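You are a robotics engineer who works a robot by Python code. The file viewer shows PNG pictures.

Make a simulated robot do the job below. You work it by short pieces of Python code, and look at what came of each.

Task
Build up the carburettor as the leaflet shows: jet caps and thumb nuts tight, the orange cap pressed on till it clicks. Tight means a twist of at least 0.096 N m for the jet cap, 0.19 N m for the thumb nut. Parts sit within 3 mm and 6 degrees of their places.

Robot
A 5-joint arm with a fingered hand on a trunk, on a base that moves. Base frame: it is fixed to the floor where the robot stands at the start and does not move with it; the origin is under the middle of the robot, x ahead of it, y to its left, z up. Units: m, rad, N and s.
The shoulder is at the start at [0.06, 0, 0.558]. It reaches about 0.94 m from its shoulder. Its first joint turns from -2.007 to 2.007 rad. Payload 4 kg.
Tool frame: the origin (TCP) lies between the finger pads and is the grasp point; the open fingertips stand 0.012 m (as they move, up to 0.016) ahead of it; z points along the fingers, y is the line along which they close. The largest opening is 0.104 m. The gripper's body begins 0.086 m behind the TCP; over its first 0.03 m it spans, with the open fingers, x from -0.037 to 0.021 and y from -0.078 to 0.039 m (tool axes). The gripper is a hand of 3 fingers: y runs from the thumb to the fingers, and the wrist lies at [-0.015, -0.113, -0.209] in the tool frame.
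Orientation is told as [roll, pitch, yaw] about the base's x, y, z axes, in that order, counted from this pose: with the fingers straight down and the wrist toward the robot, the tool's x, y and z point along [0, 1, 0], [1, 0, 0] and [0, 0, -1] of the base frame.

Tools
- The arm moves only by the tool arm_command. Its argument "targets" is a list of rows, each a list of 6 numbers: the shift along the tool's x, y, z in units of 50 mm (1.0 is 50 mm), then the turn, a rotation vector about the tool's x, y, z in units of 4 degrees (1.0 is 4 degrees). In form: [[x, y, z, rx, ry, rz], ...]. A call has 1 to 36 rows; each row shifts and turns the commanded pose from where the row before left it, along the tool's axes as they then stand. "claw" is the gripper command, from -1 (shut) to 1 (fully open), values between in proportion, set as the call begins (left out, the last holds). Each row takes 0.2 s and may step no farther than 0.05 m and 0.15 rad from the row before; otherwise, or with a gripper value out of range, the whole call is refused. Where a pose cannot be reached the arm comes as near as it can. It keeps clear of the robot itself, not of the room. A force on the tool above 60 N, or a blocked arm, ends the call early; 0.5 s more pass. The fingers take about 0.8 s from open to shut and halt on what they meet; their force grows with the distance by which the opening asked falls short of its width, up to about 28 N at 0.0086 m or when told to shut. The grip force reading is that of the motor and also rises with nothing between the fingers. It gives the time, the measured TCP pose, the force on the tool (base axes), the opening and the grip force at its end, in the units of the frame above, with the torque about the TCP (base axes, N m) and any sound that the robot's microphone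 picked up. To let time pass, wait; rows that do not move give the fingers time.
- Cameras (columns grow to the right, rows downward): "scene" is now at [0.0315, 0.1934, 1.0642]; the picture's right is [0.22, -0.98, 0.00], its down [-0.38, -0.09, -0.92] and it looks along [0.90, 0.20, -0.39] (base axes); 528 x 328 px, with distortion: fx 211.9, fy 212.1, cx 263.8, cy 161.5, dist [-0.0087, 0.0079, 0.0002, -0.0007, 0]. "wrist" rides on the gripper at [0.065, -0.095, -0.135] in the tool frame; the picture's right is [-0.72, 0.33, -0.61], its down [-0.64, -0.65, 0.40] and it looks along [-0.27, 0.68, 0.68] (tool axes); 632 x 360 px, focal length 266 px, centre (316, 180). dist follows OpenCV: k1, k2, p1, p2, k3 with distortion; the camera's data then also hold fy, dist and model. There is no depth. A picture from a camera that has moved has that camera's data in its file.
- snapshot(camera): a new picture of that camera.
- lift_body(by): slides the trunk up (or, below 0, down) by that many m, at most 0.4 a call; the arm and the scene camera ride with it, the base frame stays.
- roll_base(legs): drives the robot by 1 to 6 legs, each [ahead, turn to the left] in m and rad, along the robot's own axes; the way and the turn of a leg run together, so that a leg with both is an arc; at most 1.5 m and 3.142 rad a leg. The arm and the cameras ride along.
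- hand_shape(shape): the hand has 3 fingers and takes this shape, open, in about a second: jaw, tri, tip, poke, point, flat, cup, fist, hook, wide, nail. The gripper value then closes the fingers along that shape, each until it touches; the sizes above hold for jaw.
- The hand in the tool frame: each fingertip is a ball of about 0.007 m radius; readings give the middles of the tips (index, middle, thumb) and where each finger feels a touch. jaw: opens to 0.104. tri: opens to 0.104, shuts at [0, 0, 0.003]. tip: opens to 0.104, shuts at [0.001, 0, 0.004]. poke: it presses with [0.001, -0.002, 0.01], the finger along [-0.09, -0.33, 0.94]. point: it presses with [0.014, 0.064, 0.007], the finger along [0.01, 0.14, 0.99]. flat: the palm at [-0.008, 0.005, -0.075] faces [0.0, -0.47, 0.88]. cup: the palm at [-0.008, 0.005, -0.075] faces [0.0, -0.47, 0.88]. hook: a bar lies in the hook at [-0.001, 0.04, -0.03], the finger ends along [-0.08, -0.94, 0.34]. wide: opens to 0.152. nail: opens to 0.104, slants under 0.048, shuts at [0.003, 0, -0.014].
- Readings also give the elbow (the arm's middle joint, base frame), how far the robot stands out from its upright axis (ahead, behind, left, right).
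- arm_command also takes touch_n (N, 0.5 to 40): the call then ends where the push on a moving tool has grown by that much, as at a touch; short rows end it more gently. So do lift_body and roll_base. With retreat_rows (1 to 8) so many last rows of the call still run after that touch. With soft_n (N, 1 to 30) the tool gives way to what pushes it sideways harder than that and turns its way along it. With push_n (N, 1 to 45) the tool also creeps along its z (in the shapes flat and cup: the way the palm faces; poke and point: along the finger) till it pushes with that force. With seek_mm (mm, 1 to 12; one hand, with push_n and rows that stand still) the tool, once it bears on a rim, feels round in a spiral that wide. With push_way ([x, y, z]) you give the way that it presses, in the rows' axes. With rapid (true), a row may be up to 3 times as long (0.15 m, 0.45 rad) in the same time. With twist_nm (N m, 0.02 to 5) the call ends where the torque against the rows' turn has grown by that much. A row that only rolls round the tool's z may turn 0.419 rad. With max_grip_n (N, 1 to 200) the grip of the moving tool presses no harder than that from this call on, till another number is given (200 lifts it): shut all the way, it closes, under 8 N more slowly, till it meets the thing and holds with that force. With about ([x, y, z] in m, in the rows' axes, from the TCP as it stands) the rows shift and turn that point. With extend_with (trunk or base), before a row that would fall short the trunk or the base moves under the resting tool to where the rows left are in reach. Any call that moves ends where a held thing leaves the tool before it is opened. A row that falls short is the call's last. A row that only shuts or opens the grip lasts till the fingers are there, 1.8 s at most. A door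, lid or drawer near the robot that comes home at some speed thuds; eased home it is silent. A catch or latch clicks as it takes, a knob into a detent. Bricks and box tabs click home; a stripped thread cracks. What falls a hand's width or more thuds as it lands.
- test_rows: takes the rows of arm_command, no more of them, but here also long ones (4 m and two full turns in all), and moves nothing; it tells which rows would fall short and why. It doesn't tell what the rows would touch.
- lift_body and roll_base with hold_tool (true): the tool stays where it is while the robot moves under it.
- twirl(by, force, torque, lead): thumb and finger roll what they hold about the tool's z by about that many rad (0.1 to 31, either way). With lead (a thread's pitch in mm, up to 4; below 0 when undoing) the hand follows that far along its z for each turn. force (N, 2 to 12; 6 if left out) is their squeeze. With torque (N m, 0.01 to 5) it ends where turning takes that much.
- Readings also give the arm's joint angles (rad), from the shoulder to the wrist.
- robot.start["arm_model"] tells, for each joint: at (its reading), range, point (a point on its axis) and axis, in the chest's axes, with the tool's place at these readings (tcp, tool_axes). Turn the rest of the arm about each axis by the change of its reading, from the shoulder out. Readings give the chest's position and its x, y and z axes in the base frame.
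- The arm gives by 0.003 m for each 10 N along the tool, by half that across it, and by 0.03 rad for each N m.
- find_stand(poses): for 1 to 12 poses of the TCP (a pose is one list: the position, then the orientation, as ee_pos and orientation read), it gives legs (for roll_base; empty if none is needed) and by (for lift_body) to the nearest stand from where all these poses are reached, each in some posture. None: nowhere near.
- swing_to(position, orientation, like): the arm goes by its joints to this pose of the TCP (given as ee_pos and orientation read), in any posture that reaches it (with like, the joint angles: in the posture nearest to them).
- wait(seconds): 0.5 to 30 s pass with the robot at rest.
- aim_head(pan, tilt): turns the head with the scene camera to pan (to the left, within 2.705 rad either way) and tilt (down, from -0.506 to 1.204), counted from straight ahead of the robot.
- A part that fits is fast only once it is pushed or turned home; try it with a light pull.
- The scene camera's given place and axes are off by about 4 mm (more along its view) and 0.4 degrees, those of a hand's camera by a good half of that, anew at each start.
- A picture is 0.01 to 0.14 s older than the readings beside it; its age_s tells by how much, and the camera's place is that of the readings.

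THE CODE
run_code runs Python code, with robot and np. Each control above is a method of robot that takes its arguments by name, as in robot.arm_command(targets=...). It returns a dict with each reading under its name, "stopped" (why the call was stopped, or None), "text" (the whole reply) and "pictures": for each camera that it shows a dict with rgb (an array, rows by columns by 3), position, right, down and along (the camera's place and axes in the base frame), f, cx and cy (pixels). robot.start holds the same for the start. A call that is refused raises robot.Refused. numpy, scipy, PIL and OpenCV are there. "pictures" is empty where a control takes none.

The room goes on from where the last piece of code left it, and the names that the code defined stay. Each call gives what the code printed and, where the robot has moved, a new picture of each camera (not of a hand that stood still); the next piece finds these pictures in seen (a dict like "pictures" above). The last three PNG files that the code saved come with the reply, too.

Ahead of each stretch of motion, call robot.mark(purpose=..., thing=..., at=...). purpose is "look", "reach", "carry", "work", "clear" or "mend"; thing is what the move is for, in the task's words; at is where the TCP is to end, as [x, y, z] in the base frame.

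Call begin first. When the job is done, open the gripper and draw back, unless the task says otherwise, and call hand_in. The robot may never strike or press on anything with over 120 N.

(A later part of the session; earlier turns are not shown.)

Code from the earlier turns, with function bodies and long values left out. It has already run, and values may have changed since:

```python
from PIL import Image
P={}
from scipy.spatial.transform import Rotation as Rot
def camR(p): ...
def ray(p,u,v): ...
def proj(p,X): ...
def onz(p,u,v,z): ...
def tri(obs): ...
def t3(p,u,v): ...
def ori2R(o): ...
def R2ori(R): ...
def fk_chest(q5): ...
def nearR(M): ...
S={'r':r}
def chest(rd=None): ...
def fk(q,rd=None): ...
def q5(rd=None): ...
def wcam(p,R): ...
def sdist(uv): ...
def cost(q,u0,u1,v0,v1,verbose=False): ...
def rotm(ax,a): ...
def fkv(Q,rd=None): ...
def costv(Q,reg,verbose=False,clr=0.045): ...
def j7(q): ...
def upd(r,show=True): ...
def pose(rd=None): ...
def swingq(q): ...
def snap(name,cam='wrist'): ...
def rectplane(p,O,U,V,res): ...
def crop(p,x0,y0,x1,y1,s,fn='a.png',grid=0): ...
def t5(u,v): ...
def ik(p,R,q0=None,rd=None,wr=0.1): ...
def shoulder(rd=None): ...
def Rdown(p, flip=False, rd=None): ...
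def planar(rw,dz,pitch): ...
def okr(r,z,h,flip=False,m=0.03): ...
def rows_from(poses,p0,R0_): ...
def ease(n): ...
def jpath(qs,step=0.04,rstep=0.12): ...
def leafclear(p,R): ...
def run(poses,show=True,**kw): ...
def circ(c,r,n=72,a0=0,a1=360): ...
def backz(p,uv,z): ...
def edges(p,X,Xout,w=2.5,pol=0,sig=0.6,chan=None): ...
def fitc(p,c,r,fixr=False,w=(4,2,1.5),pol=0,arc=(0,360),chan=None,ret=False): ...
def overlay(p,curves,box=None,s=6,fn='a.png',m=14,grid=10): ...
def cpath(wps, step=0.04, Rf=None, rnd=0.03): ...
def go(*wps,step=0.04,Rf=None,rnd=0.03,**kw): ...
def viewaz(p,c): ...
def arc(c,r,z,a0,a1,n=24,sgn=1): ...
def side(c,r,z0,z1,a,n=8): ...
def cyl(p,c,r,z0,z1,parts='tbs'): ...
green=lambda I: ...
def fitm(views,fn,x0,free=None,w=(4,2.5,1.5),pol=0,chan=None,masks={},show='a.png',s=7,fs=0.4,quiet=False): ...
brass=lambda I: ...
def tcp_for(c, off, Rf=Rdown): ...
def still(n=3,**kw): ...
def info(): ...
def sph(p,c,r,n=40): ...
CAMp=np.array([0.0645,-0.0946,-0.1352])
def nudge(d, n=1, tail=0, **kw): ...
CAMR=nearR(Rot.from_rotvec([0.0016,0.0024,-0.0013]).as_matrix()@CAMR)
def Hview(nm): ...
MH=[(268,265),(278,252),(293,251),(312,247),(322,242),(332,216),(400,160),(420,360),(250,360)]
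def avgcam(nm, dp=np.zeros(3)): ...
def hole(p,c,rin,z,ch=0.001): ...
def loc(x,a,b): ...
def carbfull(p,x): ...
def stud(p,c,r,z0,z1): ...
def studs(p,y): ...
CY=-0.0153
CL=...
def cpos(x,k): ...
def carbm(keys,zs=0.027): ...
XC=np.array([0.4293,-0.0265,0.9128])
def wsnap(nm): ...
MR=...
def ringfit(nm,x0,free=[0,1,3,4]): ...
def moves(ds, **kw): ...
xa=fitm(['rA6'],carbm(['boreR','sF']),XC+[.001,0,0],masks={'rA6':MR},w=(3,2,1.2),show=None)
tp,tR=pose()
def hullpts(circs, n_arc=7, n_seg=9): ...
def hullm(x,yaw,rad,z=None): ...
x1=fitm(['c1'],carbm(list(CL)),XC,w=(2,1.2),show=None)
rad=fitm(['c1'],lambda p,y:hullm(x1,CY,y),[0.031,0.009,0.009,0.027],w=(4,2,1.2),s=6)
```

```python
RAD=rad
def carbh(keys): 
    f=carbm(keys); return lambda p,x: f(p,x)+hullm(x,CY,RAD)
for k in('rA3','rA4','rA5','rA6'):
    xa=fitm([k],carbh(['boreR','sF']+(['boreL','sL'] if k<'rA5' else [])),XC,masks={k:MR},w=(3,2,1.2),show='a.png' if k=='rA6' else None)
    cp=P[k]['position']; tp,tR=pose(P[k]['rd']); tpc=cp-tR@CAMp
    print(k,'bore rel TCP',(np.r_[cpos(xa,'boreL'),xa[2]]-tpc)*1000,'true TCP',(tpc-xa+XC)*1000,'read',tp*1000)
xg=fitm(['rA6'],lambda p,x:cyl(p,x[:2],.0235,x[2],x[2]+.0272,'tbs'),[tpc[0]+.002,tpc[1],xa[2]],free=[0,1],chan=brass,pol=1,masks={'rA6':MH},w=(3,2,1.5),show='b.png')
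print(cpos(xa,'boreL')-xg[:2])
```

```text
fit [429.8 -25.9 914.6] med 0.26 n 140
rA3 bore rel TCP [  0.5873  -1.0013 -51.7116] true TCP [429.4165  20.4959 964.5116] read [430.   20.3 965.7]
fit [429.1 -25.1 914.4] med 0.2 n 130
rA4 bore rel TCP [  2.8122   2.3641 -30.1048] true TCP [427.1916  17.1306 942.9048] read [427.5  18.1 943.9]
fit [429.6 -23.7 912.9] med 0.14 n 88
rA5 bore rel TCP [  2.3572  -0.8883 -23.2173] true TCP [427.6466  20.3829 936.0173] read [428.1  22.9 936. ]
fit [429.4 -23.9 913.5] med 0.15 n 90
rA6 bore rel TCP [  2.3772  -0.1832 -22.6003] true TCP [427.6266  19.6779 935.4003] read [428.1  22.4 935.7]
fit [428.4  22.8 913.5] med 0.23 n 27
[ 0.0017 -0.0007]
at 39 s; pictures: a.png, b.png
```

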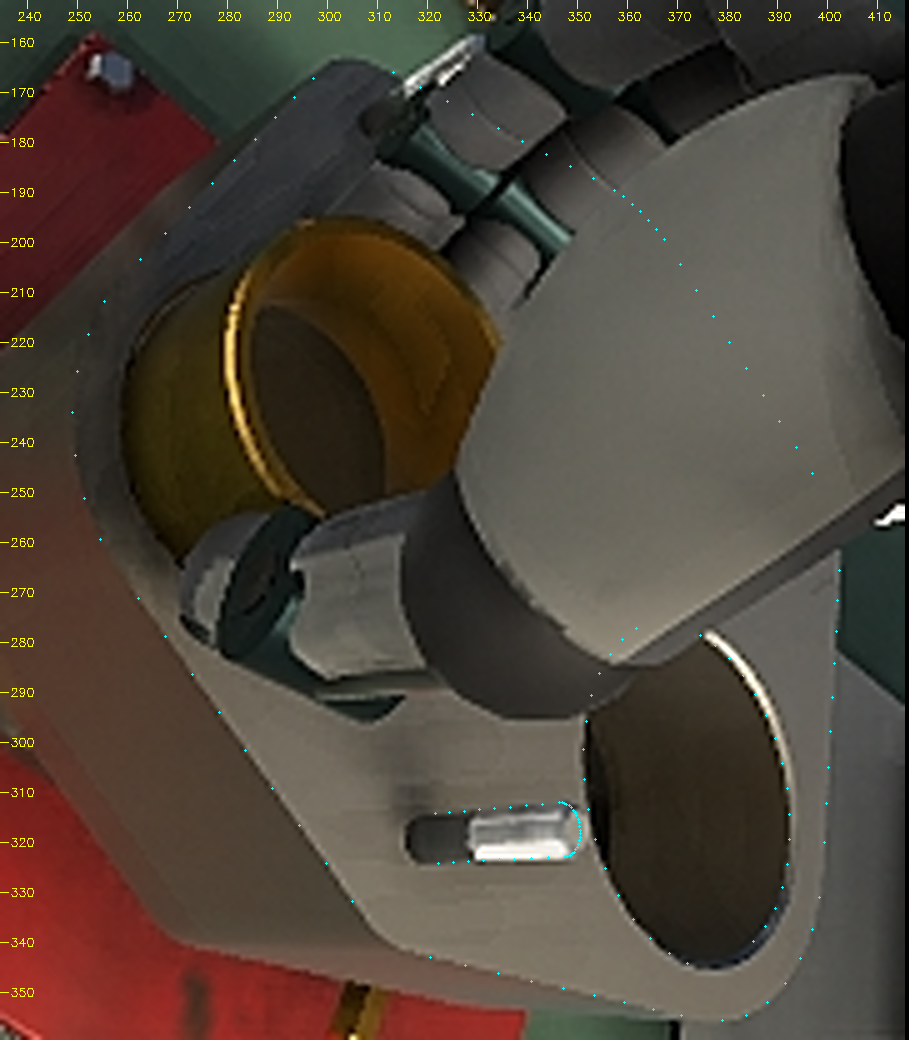

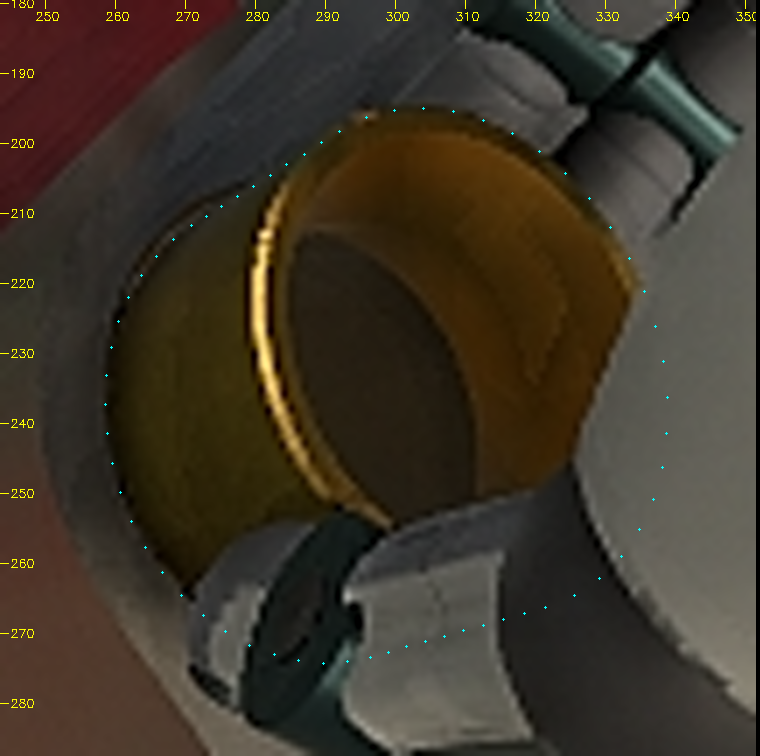

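```python
moves([[0.0005,0,0]]*3+[[0,0,0]]*5,push_n=3); info(); wsnap('rA7')
def carbfit(k,keys,mask=MR,show='a.png',x0=None,hull=True,free=None):
    xa=fitm([k],carbh(keys) if hull else carbm(keys),XC if x0 is None else x0,free=free,masks={k:mask},w=(4,2,1.2),show=show)
    tp,tR=pose(P[k]['rd']); tpc=P[k]['position']-tR@CAMp
    print(k,'true TCP',(tpc-xa+XC)*1000,'read',tp*1000); return xa,tpc
xa,tpc=carbfit('rA7',['boreR','sF']); print((np.r_[cpos(xa,'boreL'),xa[2]]-tpc)*1000)
```

```text
t 40.7 pos [0.4273, 0.0206, 0.936] ori [-0.005, 0.003, 0.019] F [0.2, 3.9, 3.0] T [-0.01, 0.0, -0.06] w 0.039 g 12.1 stop None
mean force: [0.14, 3.61, 1.58]
shape: jaw
fingertips: [[0.0056, 0.0244, 0.0037], [-0.0106, 0.0249, 0.0034], [0.001, -0.031, 0.0035]]
touch: [[0.0044, 0.0202, 0.0041], [-0.01, 0.0195, 0.0035], [0.0008, -0.0267, 0.0033]]
fit [428.4 -25.7 914.3] med 0.2 n 91
rA7 true TCP [428.1318  19.8646 934.6631] read [427.3  20.6 936. ]
[  1.872   -0.37   -21.8631]
at 41 s; pictures: scene, wrist, a.png
```

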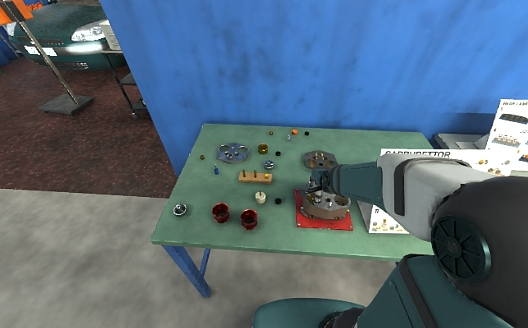

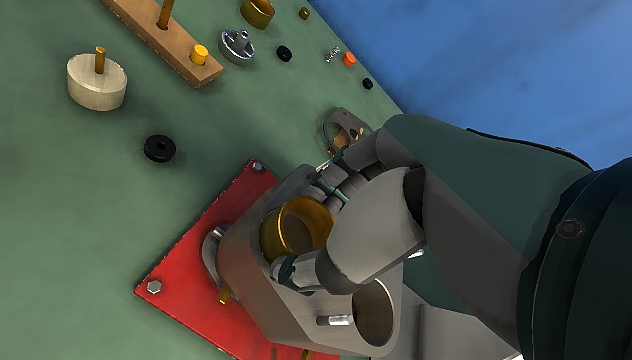

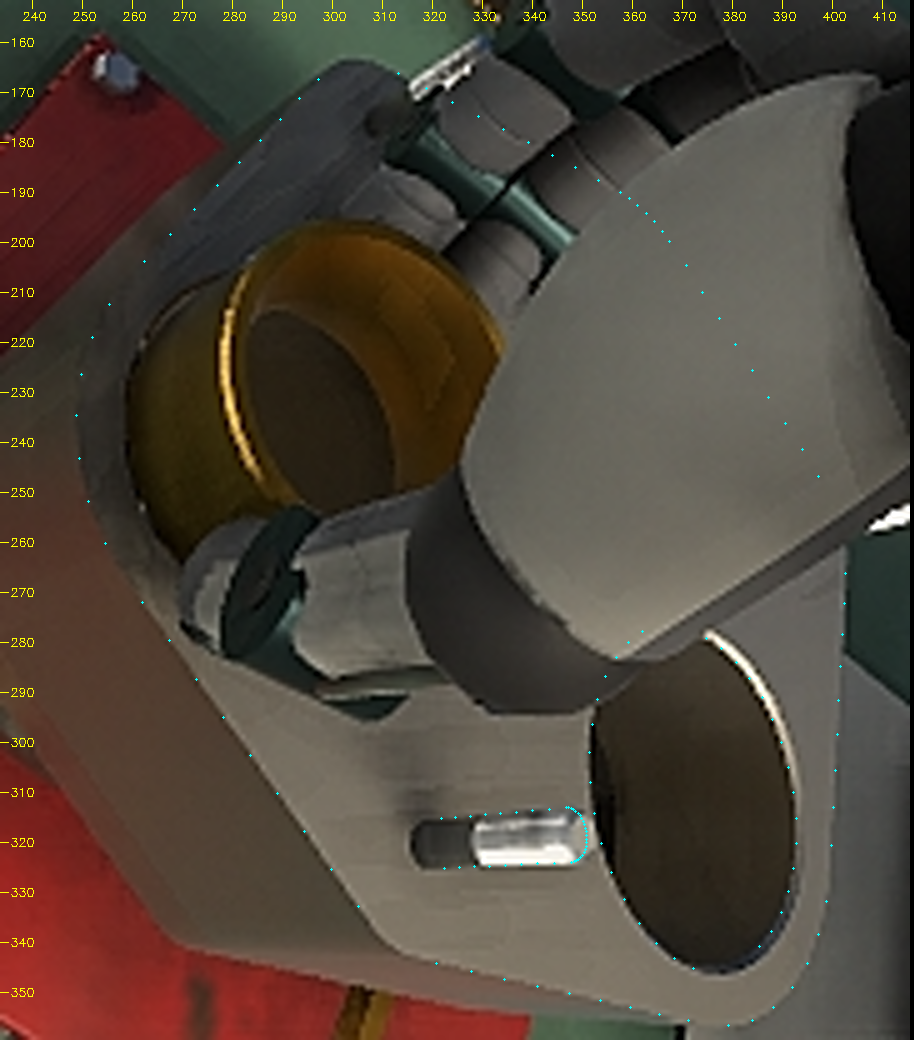

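```python
moves([[0,0.0005,0]]*2+[[0,0,0]]*6,push_n=4); info(); wsnap('rA8')
xa,tpc=carbfit('rA8',['boreR','sF']); print((np.r_[cpos(xa,'boreL'),xa[2]]-tpc)*1000)
```

```text
t 42.8 pos [0.4285, 0.0225, 0.9286] ori [-0.003, 0.0, 0.019] F [0.4, -1.1, 3.6] T [0.04, -0.1, 0.0] w 0.0389 g 12.0 stop None
mean force: [0.03, 0.22, 0.6]
shape: jaw
fingertips: [[0.0056, 0.0244, 0.0037], [-0.01, 0.0251, 0.0036], [0.0003, -0.0314, 0.0023]]
touch: [[0.0053, 0.0223, 0.0073], [-0.009, 0.0199, 0.0044], [-0.002, -0.0275, 0.0039]]
fit [429.  -24.7 914. ] med 0.18 n 84
rA8 true TCP [428.7535  20.729  926.9412] read [428.5  22.5 928.6]
[  1.2503  -1.2344 -14.1412]
at 43 s; pictures: scene, wrist, a.png
```

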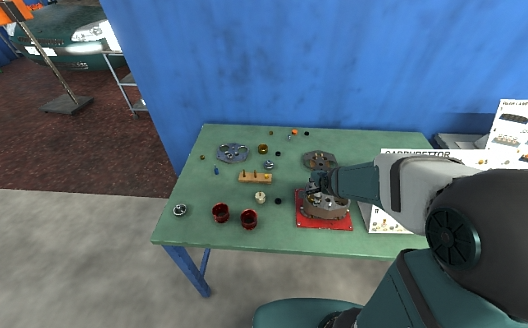

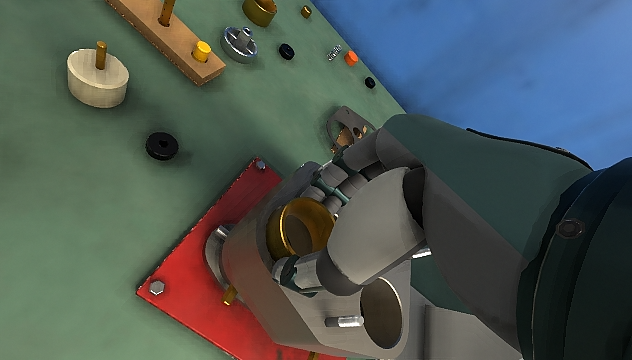

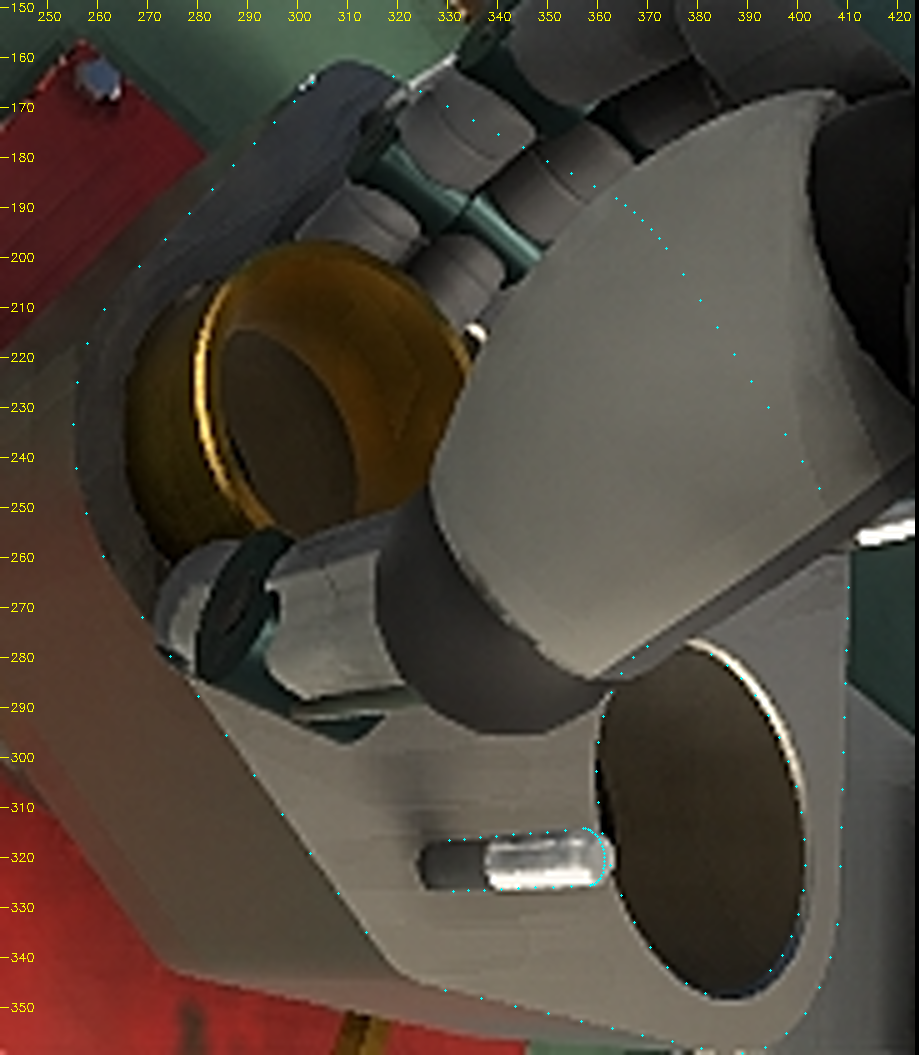

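```python
DP=np.array([-0.002,-0.0042,-0.0034])   # camera mount error, tool axes
CAMp0=CAMp.copy()
def avgcam(nm):
    p=P[nm]; rd=p['rd']; tp,tR=pose(rd)
    if 'pos0' not in p: p['pos0']=p['position'].copy(); p['R0']=camR(p).copy()
    C=nearR(tR@CAMR+p['R0']); p['position']=(p['pos0']+tp+tR@CAMp0)/2+tR@DP
    p['right'],p['down'],p['along']=C[:,0],C[:,1],C[:,2]
CAMp=CAMp0+DP
for k in P:
    if 'rd' in P[k] and P[k]['f']>250: avgcam(k)
XC=np.array([0.4250,-0.0270,0.9172])
def cl(w): return float(np.clip(2*w/0.104-1,-1,1))
robot.mark(purpose='clear',thing='venturi ring',at=[0.44,0.02,1.0])
moves([[0,0,0.001],[0,0,0],[0,0,0]],claw=cl(0.058)); info()
go([0.43,0.022,0.99],step=0.03); wsnap('rA9')
xa,tpc=carbfit('rA9',['boreL','jetL','sF','sL'],mask=[(258,300),(262,280),(290,262),(312,250),(322,240),(332,216),(305,190),(312,165),(400,110),(632,160),(632,360),(440,360),(430,255),(360,295),(320,300),(305,315),(262,312)])
crop('rA9',200,190,340,330,7,'b.png',10)
```

```text
t 43.9 pos [0.4281, 0.0227, 0.9283] ori [-0.003, 0.002, 0.02] F [-3.2, 0.1, 3.0] T [-0.02, -0.13, 0.03] w 0.0612 g 0.1 stop None
mean force: [-0.84, -0.36, 2.73]
shape: jaw
fingertips: [[0.0055, 0.0395, 0.0046], [-0.0112, 0.0378, 0.0048], [0.0, -0.0376, 0.0029]]
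touch: [[0.0098, 0.0431, 0.0118], [-0.0084, 0.0383, 0.012], -]
t 45.2 pos [0.4295, 0.023, 0.989] ori [0.004, 0.001, 0.014] F [0.1, 0.6, 0.4] T [0.01, -0.01, 0.02] w 0.06 g 0.2 stop None
   err [-0.5  1.  -1. ] [ 0.004   0.0011 -0.0016]
fit [425.  -26.4 917.4] med 0.2 n 195
rA9 true TCP [429.7326  21.9663 989.0393] read [429.5  23.  989. ]
at 45 s; pictures: scene, wrist, a.png, b.png
```

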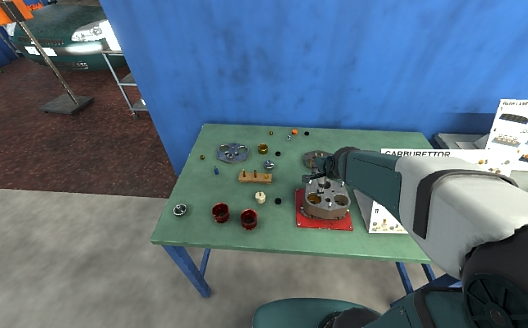

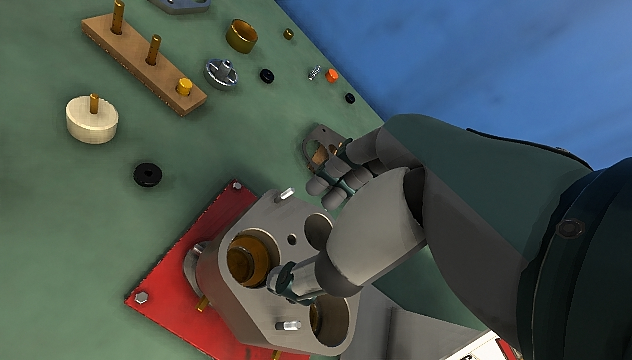

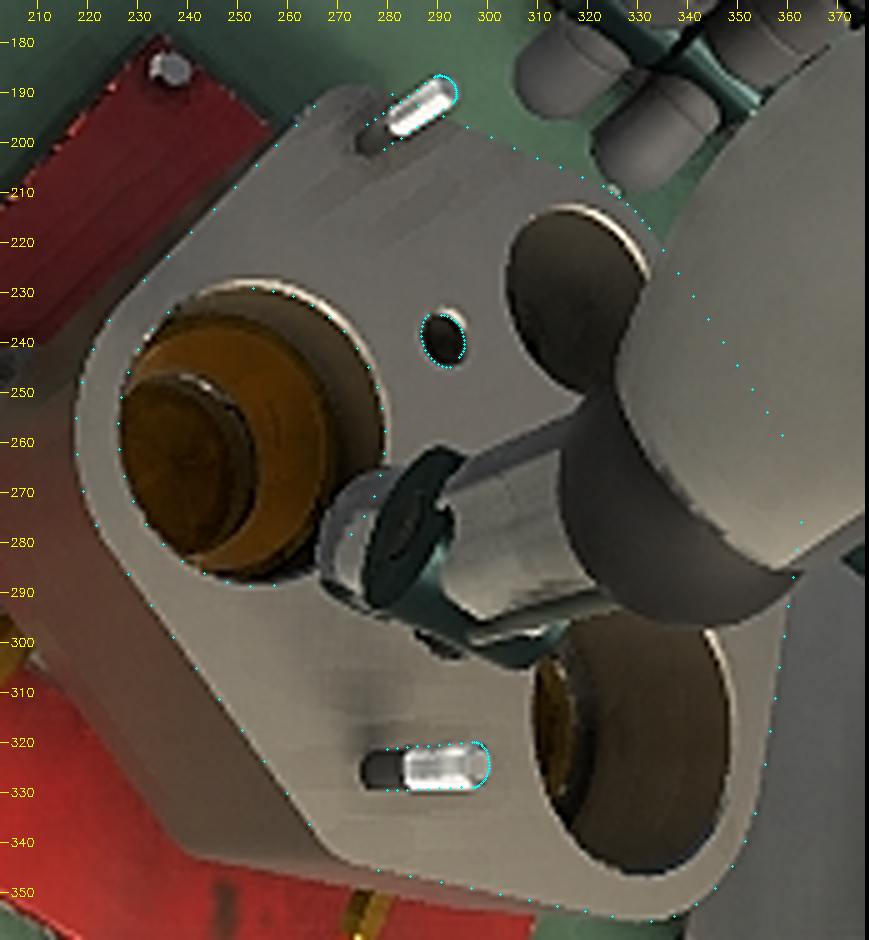

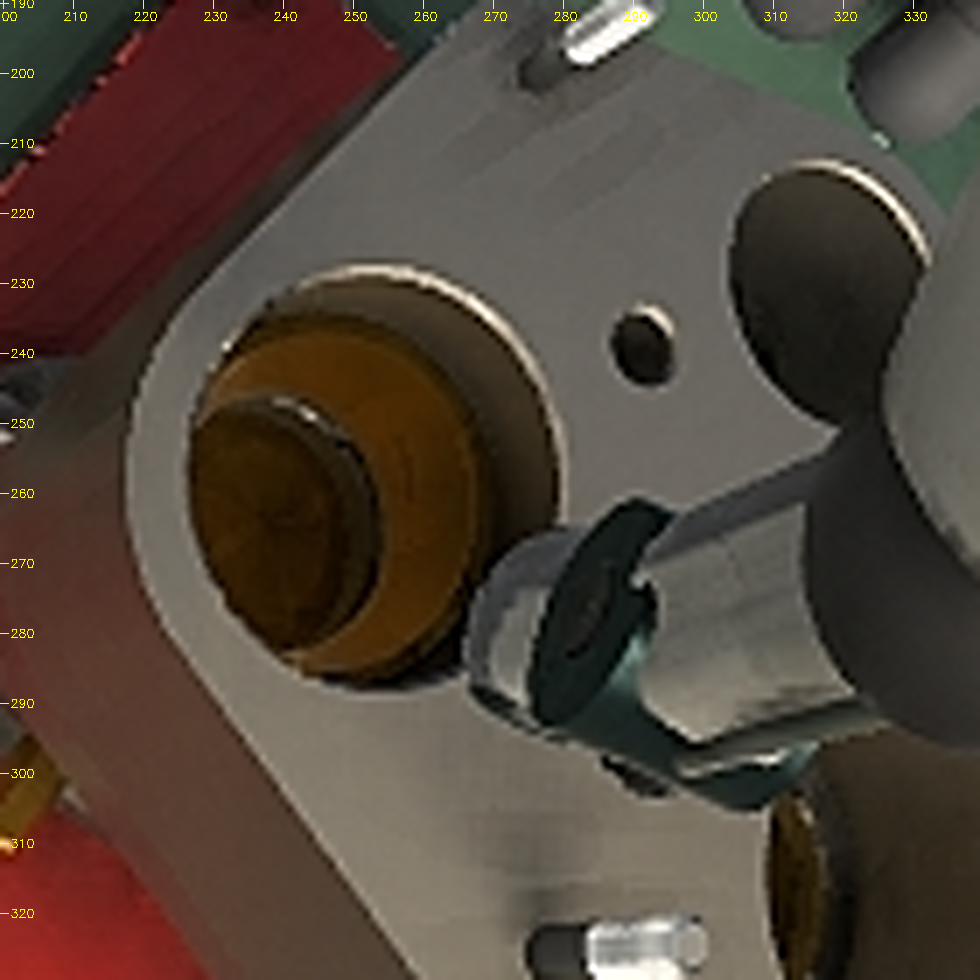

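```python
b=cpos(xa,'boreL')
print('ring top'); zt=fitm(['rA9'],lambda p,x:[arc(b,0.0237,x[0],viewaz(p,b)[0]+120,viewaz(p,b)[0]+220,20)],[0.903],chan=brass,pol=1,show=None)
bb=cpos(fitm(['c1'],carbm(list(CL)),XC,show=None),'boreL')
print('ledge'); fitm(['c1'],lambda p,x:[arc(bb,0.0242,x[0],viewaz(p,bb)[0]+130,viewaz(p,bb)[0]+230,20)],[0.875],show='b.png',w=(2,1.5))
X,e=tri([(P['rA9'],242,36),(P['rA4'],252,13),(P['rA3'],249,25),(P['v1'],323,163)]);print(X,e)
xB=fitm(['rA9','rA3'],lambda p,x:cyl(p,x[:2],.0235,x[2],x[2]+.0275,'tbs'),[X[0],X[1],0.821],chan=brass,pol=1,free=[0,1])
ZB=0.821
gB=tcp_for([xB[0],xB[1],ZB+0.0275-0.006],[-0.0023,-0.001,0.0035]); print(gB)
robot.mark(purpose='reach',thing='venturi ring',at=gB.tolist())
go([0.55,0.10,1.0],gB+[0,0,0.10],gB+[0,0,0.05],claw=cl(0.072),rnd=0.04); wsnap('rB0')
MO=[(258,300),(262,278),(290,264),(312,252),(322,240),(332,216),(322,203),(306,188),(310,165),(400,110),(632,160),(632,360),(440,360),(430,255),(360,295),(320,304),(305,317),(262,312)]
xB=fitm(['rB0'],lambda p,x:cyl(p,x[:2],.0235,x[2],x[2]+.0275,'tbs'),xB,chan=brass,pol=1,masks={'rB0':MO},w=(6,3,1.5))
```

```text
ring top
fit [900.7] med 0.14 n 16
fit [424.7 -27.4 916.6] med 0.15 n 304
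ledge
fit [874.4] med 0.13 n 19
[0.7709 0.2191 0.8322] [[0.3, 0.8], [0.5, -0.5], [-1.1, -0.2], [0.4, -0.2]]
fit [768.1 216.7 821. ] med 0.29 n 126
[0.7685 0.2192 0.846 ]
t 48.3 pos [0.7698, 0.2185, 0.8972] ori [-0.002, 0.002, 0.267] F [0.5, 0.6, -0.2] T [0.0, 0.0, -0.01] w 0.0722 g 0.1 stop None
   err [ 1.3182 -0.7222  1.2   ] [-0.0025  0.0014  0.0006]
fit [764.7 217.7 823. ] med 0.12 n 52
at 48 s; pictures: scene, wrist, b.png, a.png
```

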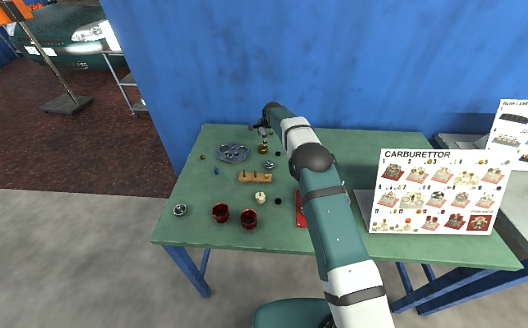

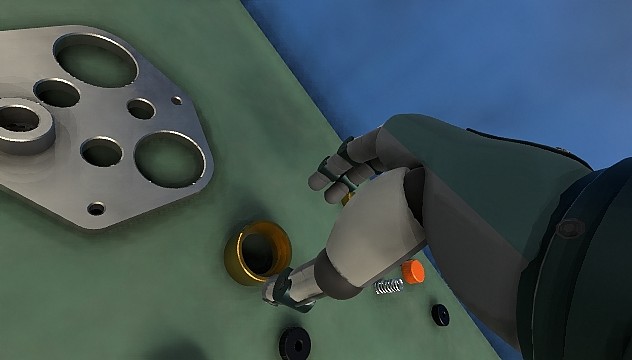

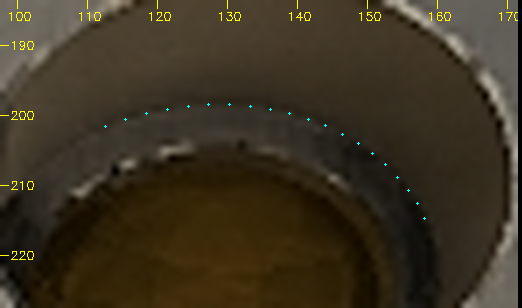

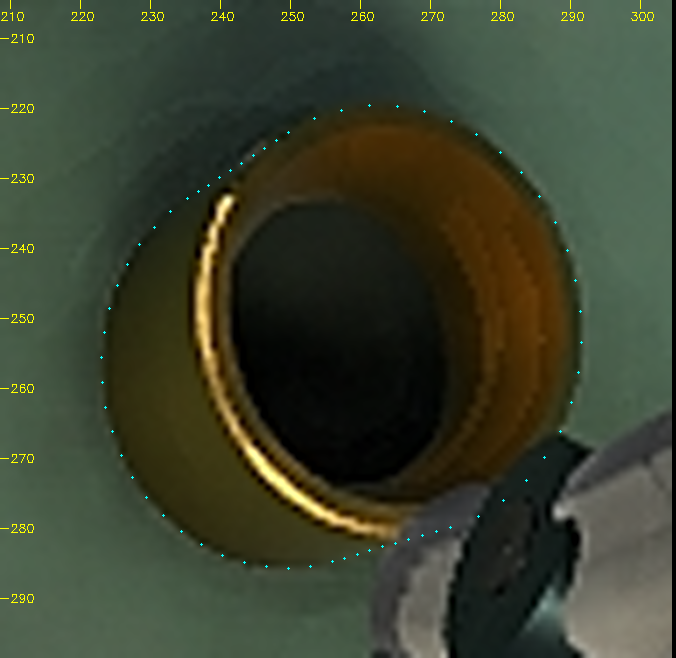

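```python
def tcpc(nm):
    tp,tR=pose(P[nm]['rd']); return P[nm]['position']-tR@CAMp
def descend(nm,goal,first=0.35,step=0.02,tail=0,**kw):
    # from the pose of picture nm to goal: the sideways part is done in the first rows
    d=np.array(goal)-tcpc(nm); n=max(2,int(np.ceil(abs(d[2])/step+1.3))); s=np.r_[0,ease(n)]
    h=np.clip(s/first,0,1); pts=np.c_[h*d[0],h*d[1],s*d[2]]
    return moves(list(np.diff(pts,axis=0))+[[0,0,0]]*tail,**kw)
gB=tcp_for([0.7655,0.2174,0.8425],[-0.0023,-0.001,0.0035])
descend('rB0',gB); print(gB)
still(1,claw=-1,max_grip_n=12); info(); wsnap('rB1')
def ringH(nm,z0):
    return fitm([Hview(nm)],lambda p,x:cyl(p,x[:2],.0235,x[2],x[2]+.027,'tbs'),[-0.001,-0.002,z0],free=[0,1],chan=brass,pol=1,masks={nm+'H':MH},w=(4,2,1.5))
zb=0.8215-S['r']['ee_pos'][2]
xh=ringH('rB1',zb)
ft=np.array(S['r']['fingertips']); A=2*(ft[1:,:2]-ft[0,:2]); print('tips centre (tool)',np.linalg.solve(A,(ft[1:,:2]**2).sum(1)-(ft[0,:2]**2).sum()))
bR=cpos(XC,'boreR'); t=tcp_for([bR[0],bR[1],XC[2]+0.012],[xh[1],xh[0],-zb])
robot.mark(purpose='carry',thing='venturi ring',at=[t[0],t[1],0.93])
p0=pose()[0]
go(p0+[0,0,0.1],[0.62,0.10,1.0],t+[0,0,0.05],t+[0,0,0.01],t,rnd=0.04); info(); wsnap('rB2')
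xa,tpc=carbfit('rB2',['boreL','boreR','jetL','sF','sL'],show='b.png')
```

```text
t 49.5 pos [0.7662, 0.2187, 0.8452] ori [0.0, 0.001, 0.267] F [-0.1, -0.1, 1.0] T [0.0, 0.01, -0.02] w 0.0722 g 0.1 stop None
[0.7659 0.2199 0.846 ]
t 51.2 pos [0.766, 0.2187, 0.8452] ori [0.0, 0.001, 0.267] F [-0.1, 0.2, -0.4] T [-0.01, 0.03, -0.02] w 0.0417 g 11.3 stop None
mean force: [0.06, -0.05, 0.17]
shape: jaw
fingertips: [[0.0064, 0.0261, 0.0049], [-0.011, 0.0255, 0.0044], [-0.0003, -0.0324, 0.0032]]
touch: [[0.0045, 0.0206, 0.0044], [-0.0095, 0.0198, 0.0034], [0.0004, -0.0258, 0.0032]]
fit [ -2.2  -1.6 -23.7] med 0.19 n 32
tips centre (tool) [-0.0013 -0.0026]
t 54.9 pos [0.4283, -0.072, 0.9513] ori [0.0, -0.001, -0.212] F [-0.8, -0.1, -1.1] T [-0.02, -0.02, -0.02] w 0.0394 g 11.9 stop None
   err [ 1.4855 -0.0437 -1.6   ] [-0.0002 -0.001   0.003 ]
shape: jaw
fingertips: [[0.0064, 0.0261, 0.0049], [-0.011, 0.0255, 0.0044], [-0.0001, -0.0294, 0.0033]]
touch: [[0.0047, 0.022, 0.0037], [-0.0088, 0.0203, 0.004], [0.0004, -0.0249, 0.0035]]
fit [425.  -26.8 918.4] med 0.17 n 185
rB2 true TCP [427.5493 -71.7652 950.4712] read [428.3 -72.  951.3]
at 55 s; pictures: scene, wrist, a.png, b.png
```

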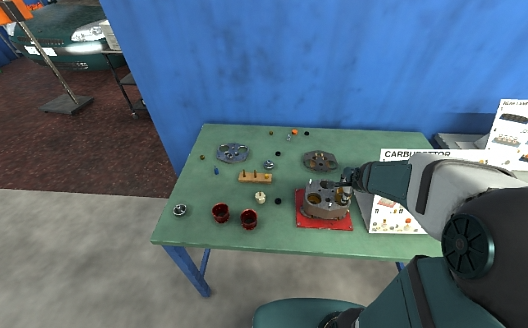

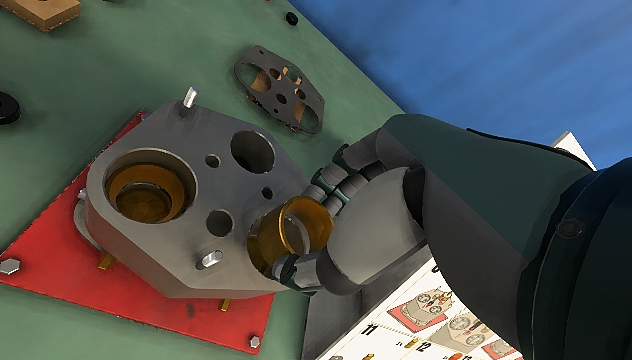

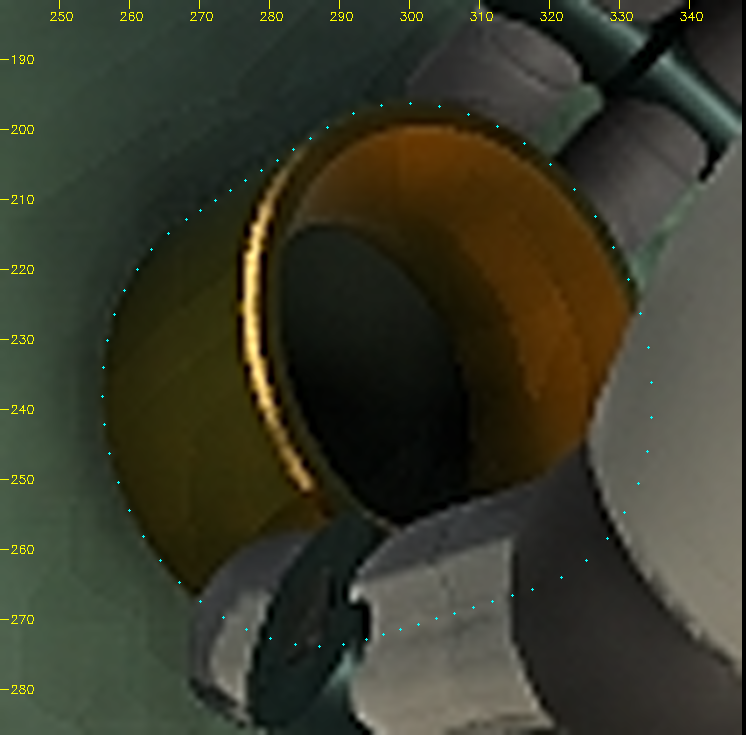

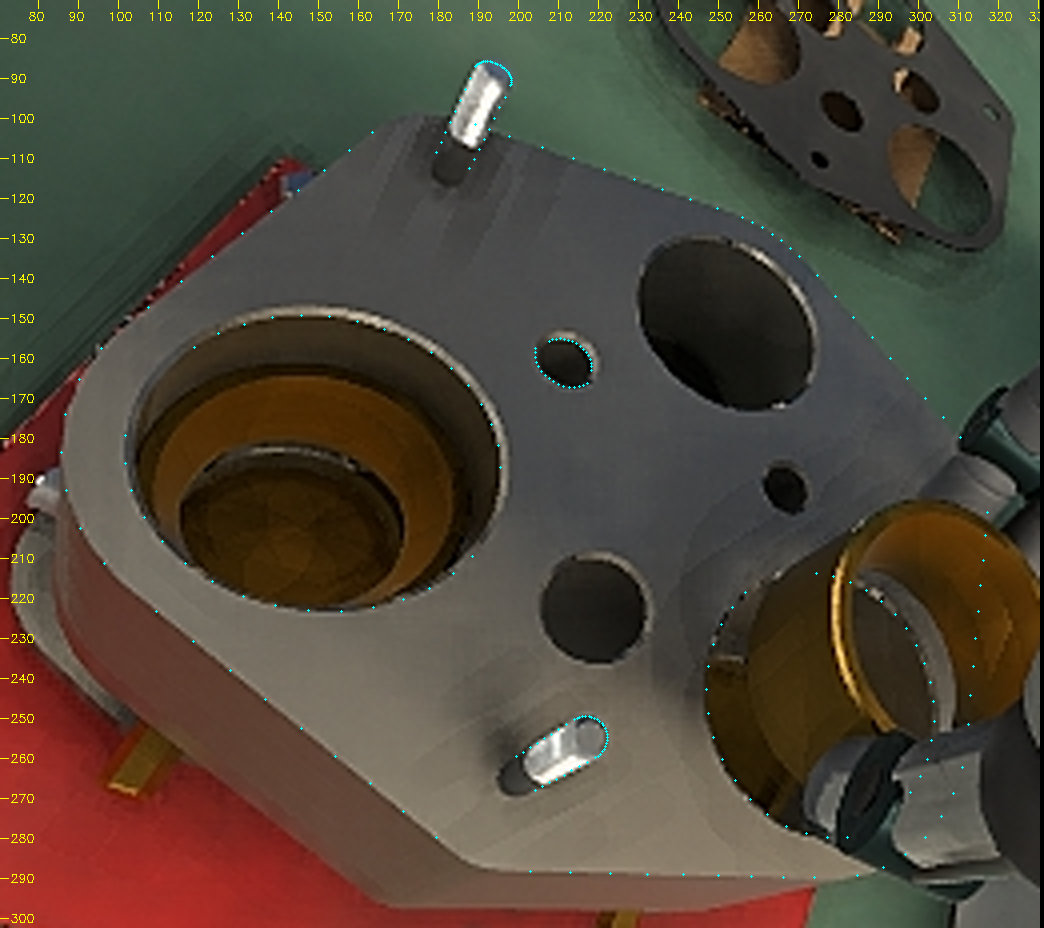

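```python
xh=ringH('rB2',zb); tp,tR=pose()
rc=tpc+tR@[xh[1],xh[0],-zb]; d=cpos(xa,'boreR')-rc[:2]; print('offset',d*1000,'gap',rc[2]-xa[2])
dz=(xa[2]+0.0135)-tpc[2]
moves([[d[0],d[1],-0.003],[0,0,-0.002]]+[[0,0,(dz+0.005)/5]]*5,touch_n=4); info(); wsnap('rB3')
xa,tpc=carbfit('rB3',['boreL','jetL','pump','sF','sL'],show='b.png'); print((np.r_[cpos(xa,'boreR'),xa[2]]-tpc)*1000)
```

```text
fit [ -0.9  -1.8 -23.7] med 0.2 n 30
offset [-1.9747  0.3694] gap 0.009570290738528331
t 56.8 pos [0.4259, -0.0732, 0.9293] ori [0.0, 0.001, -0.212] F [-0.4, 1.0, -1.4] T [0.0, 0.0, -0.01] w 0.038 g 11.9 stop None
shape: jaw
fingertips: [[0.0071, 0.0248, 0.0041], [-0.0109, 0.0243, 0.0035], [-0.0001, -0.0311, 0.0032]]
touch: [[0.0048, 0.0213, 0.0037], [-0.0102, 0.0199, 0.0032], [0.0003, -0.0262, 0.0023]]
fit [424.3 -27.8 917.2] med 0.16 n 199
rB3 true TCP [426.316  -72.0684 930.0118] read [425.9 -73.2 929.3]
[ -2.0198  -0.9262 -12.8118]
at 57 s; pictures: scene, wrist, a.png, b.png
```

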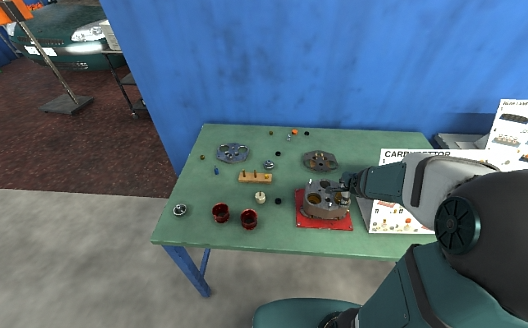

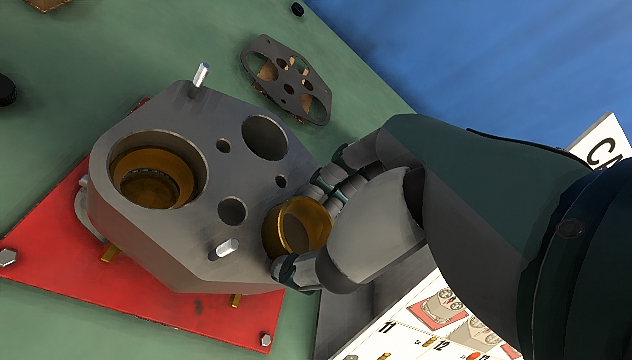

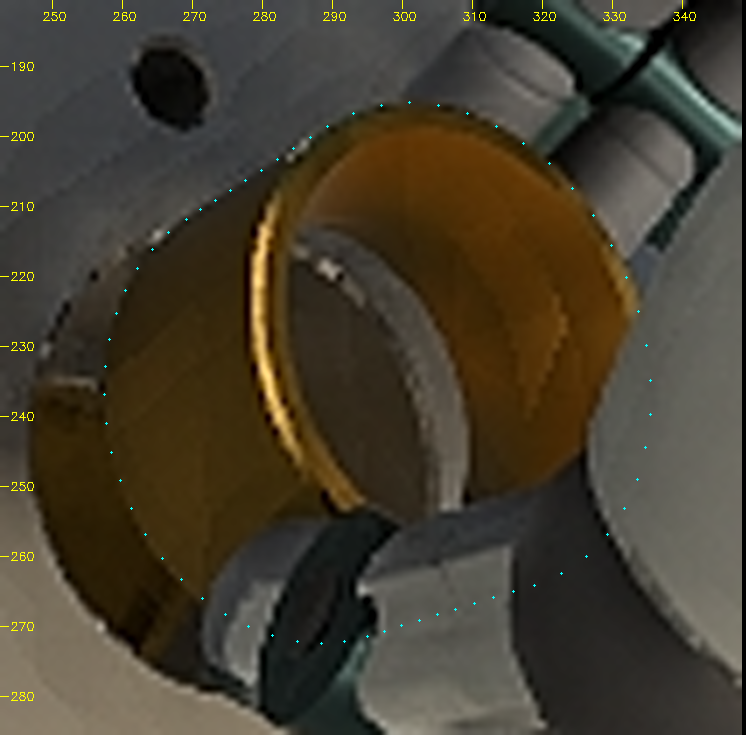

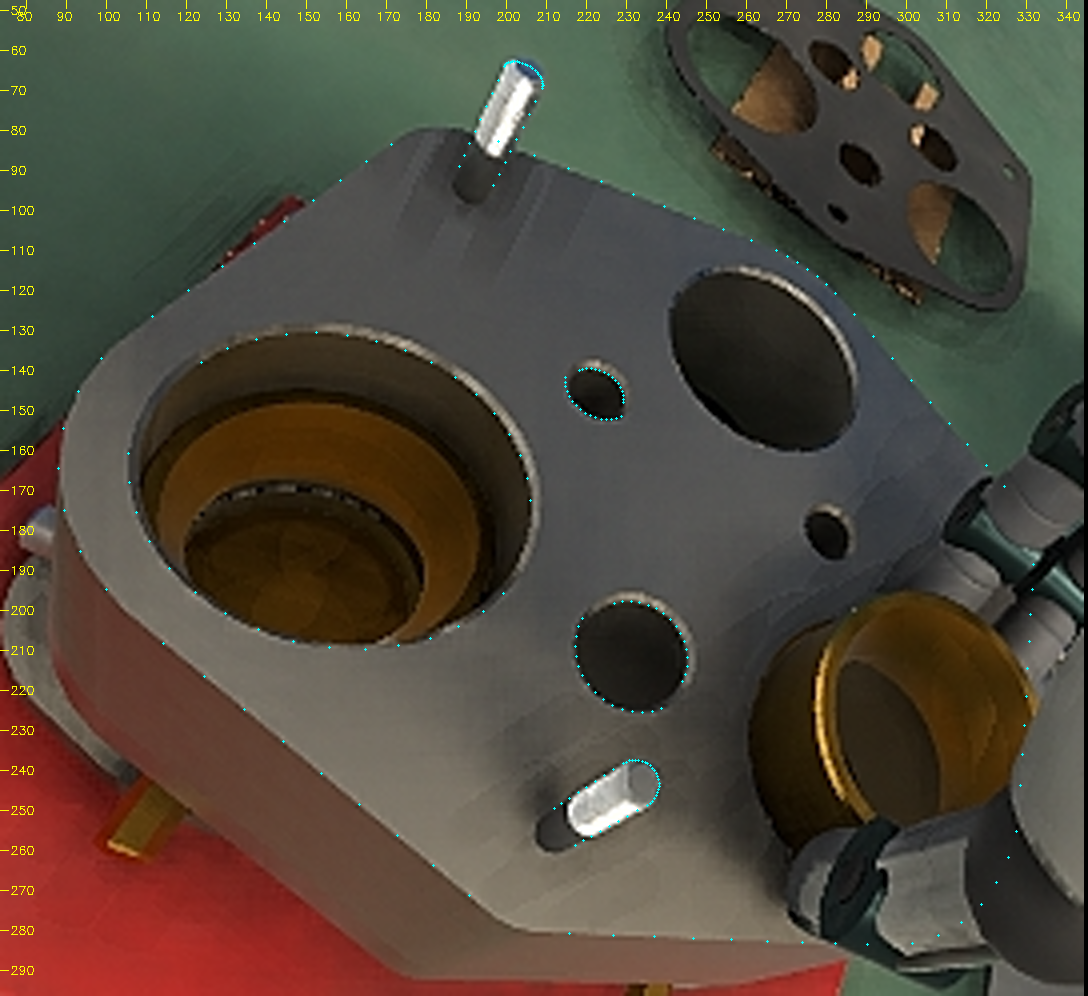

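```python
robot.mark(purpose='clear',thing='venturi ring',at=[0.43,-0.06,0.99])
moves([[0,0,0.001],[0,0,0]],claw=cl(0.055))
go([0.427,-0.072,0.965],[0.44,-0.05,1.0],step=0.03); wsnap('rB4')
xa,tpc=carbfit('rB4',['boreL','boreR','jetL','jetR','pump','float','sF','sL'],mask=MO,show=None)
b=cpos(xa,'boreR'); zt=fitm(['rB4'],lambda p,x:[arc(b,0.0237,x[0],viewaz(p,b)[0]+120,viewaz(p,b)[0]+240,20)],[0.901],chan=brass,pol=1,show=None); print('ring top depth',xa[2]-zt)
a=[crop('v1',170,140,290,275,6,None,10),crop('rA9',75,0,215,135,6,None,10)]
Image.fromarray(np.hstack(a)).save('a.png')
```

```text
t 57.7 pos [0.4252, -0.0717, 0.9324] ori [0.0, -0.001, -0.212] F [-0.2, -0.1, -0.3] T [0.0, -0.07, 0.01] w 0.0546 g 0.0 stop None
t 59.1 pos [0.4409, -0.0507, 0.9996] ori [-0.002, -0.004, -0.157] F [-0.4, 0.1, 0.1] T [0.0, 0.02, -0.01] w 0.0559 g 0.1 stop None
   err [ 0.9 -0.7 -0.4] [-0.0026 -0.0036 -0.0003]
fit [425.1 -26.3 918.1] med 0.16 n 318
rB4 true TCP [441.0308 -51.8481 999.7011] read [440.9 -50.7 999.6]
fit [901.5] med 0.4 n 13
ring top depth [0.0166]
at 59 s; pictures: scene, wrist, a.png
```

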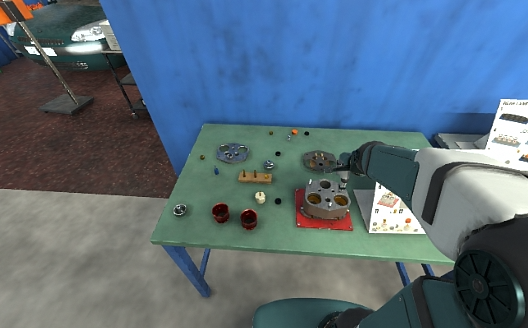

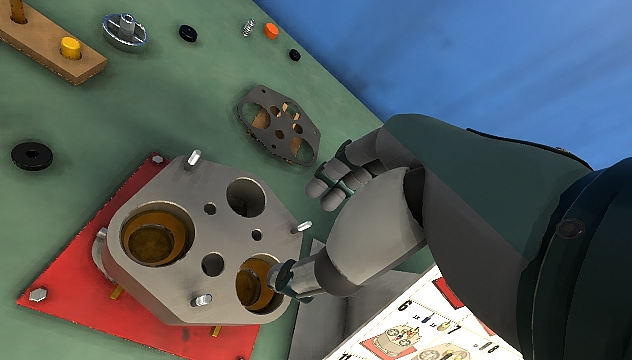

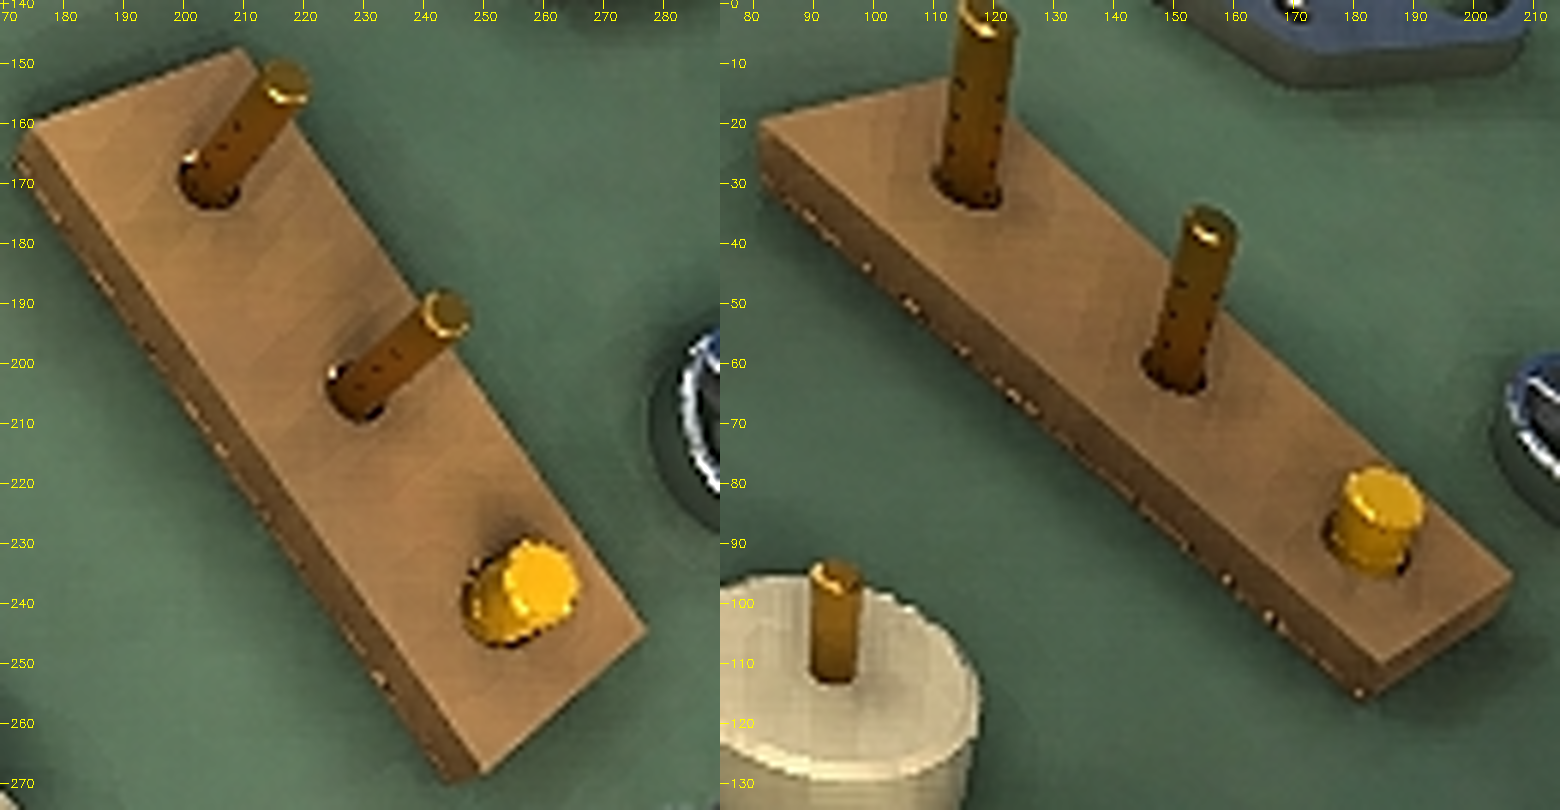

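```python
def lock(nm,xa): P[nm]['position']=P[nm]['position']+XC-xa
lock('rB4',xa)
for k,keys,m in (('rA9',['boreL','jetL','sF','sL'],MO),('rA3',['boreL','boreR','sF','sL'],MR),('c1',list(CL),MO[:1]*3),('rB2',['boreL','jetL','pump','float','sF','sL'],MR),('rB3',['boreL','jetL','pump','float','sF','sL'],MR)):
    lock(k,fitm([k],carbh(keys),XC,masks={k:m},show=None))
for k,a,b in (('t1top',(217,153),(119,2)),('t2top',(243.5,191.5),(156,37)),('t2base',(228.5,205),(150.2,61)),('t1base',(204.3,169.5),(115.7,29.5)),('valve',(259.3,236.5),(185,82.5)),('blk',(250,268),(184.5,109))):
    print(k,*tri([(P['v1'],*a),(P['rA9'],*b)]))
T2=tri([(P['v1'],243.5,191.5),(P['rA9'],156,37)])[0]
robot.mark(purpose='reach',thing='emulsion tube',at=[T2[0],T2[1],T2[2]-0.003])
upd(robot.hand_shape(shape='tip')); info()
go([0.5,0.08,1.0],T2+[0,0,0.075],T2+[0,0,0.03],claw=cl(0.03),rnd=0.04); info(); wsnap('tA0')
crop('tA0',200,140,400,330,6,'a.png',10)
```

```text
fit [425.  -26.4 917.4] med 0.22 n 194
fit [425.6 -28.  918. ] med 0.27 n 141
fit [424.7 -27.4 916.5] med 0.13 n 377
fit [425.  -26.8 918.5] med 0.17 n 241
fit [424.3 -27.8 917.2] med 0.16 n 234
t1top [0.5856 0.2904 0.8745] [[-0.1, 0.0], [0.1, -0.0]]
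t2top [0.5849 0.2424 0.8735] [[-0.2, 0.0], [0.2, -0.0]]
t2base [0.5842 0.2418 0.8354] [[0.2, -0.0], [-0.2, 0.0]]
t1base [0.5851 0.29   0.8365] [[0.1, -0.0], [-0.1, 0.0]]
valve [0.5832 0.1935 0.85  ] [[-0.3, 0.0], [0.2, -0.1]]
blk [0.5603 0.1722 0.8372] [[0.2, -0.0], [-0.1, 0.0]]
t 60.0 pos [0.441, -0.0503, 0.9992] ori [-0.002, -0.004, -0.157] F [0.1, 0.1, -0.7] T [0.0, -0.01, 0.0] w 0.0931 g 0.1 stop None
shape: tip
fingertips: [[0.0001, 0.0572, 0.0016], [-0.0086, -0.0047, -0.043], [0.0003, -0.0593, 0.0021]]
t 62.7 pos [0.5852, 0.2425, 0.9035] ori [0.0, 0.002, 0.386] F [0.4, -0.3, -0.4] T [-0.01, 0.04, 0.01] w 0.0274 g 0.1 stop None
   err [ 0.2687  0.0522 -0.0248] [-0.0007  0.0019  0.0034]
shape: tip
fingertips: [[0.0, 0.0212, 0.0042], [-0.0093, -0.004, -0.0468], [0.0, -0.0231, 0.0031]]
at 63 s; pictures: scene, wrist, a.png
```

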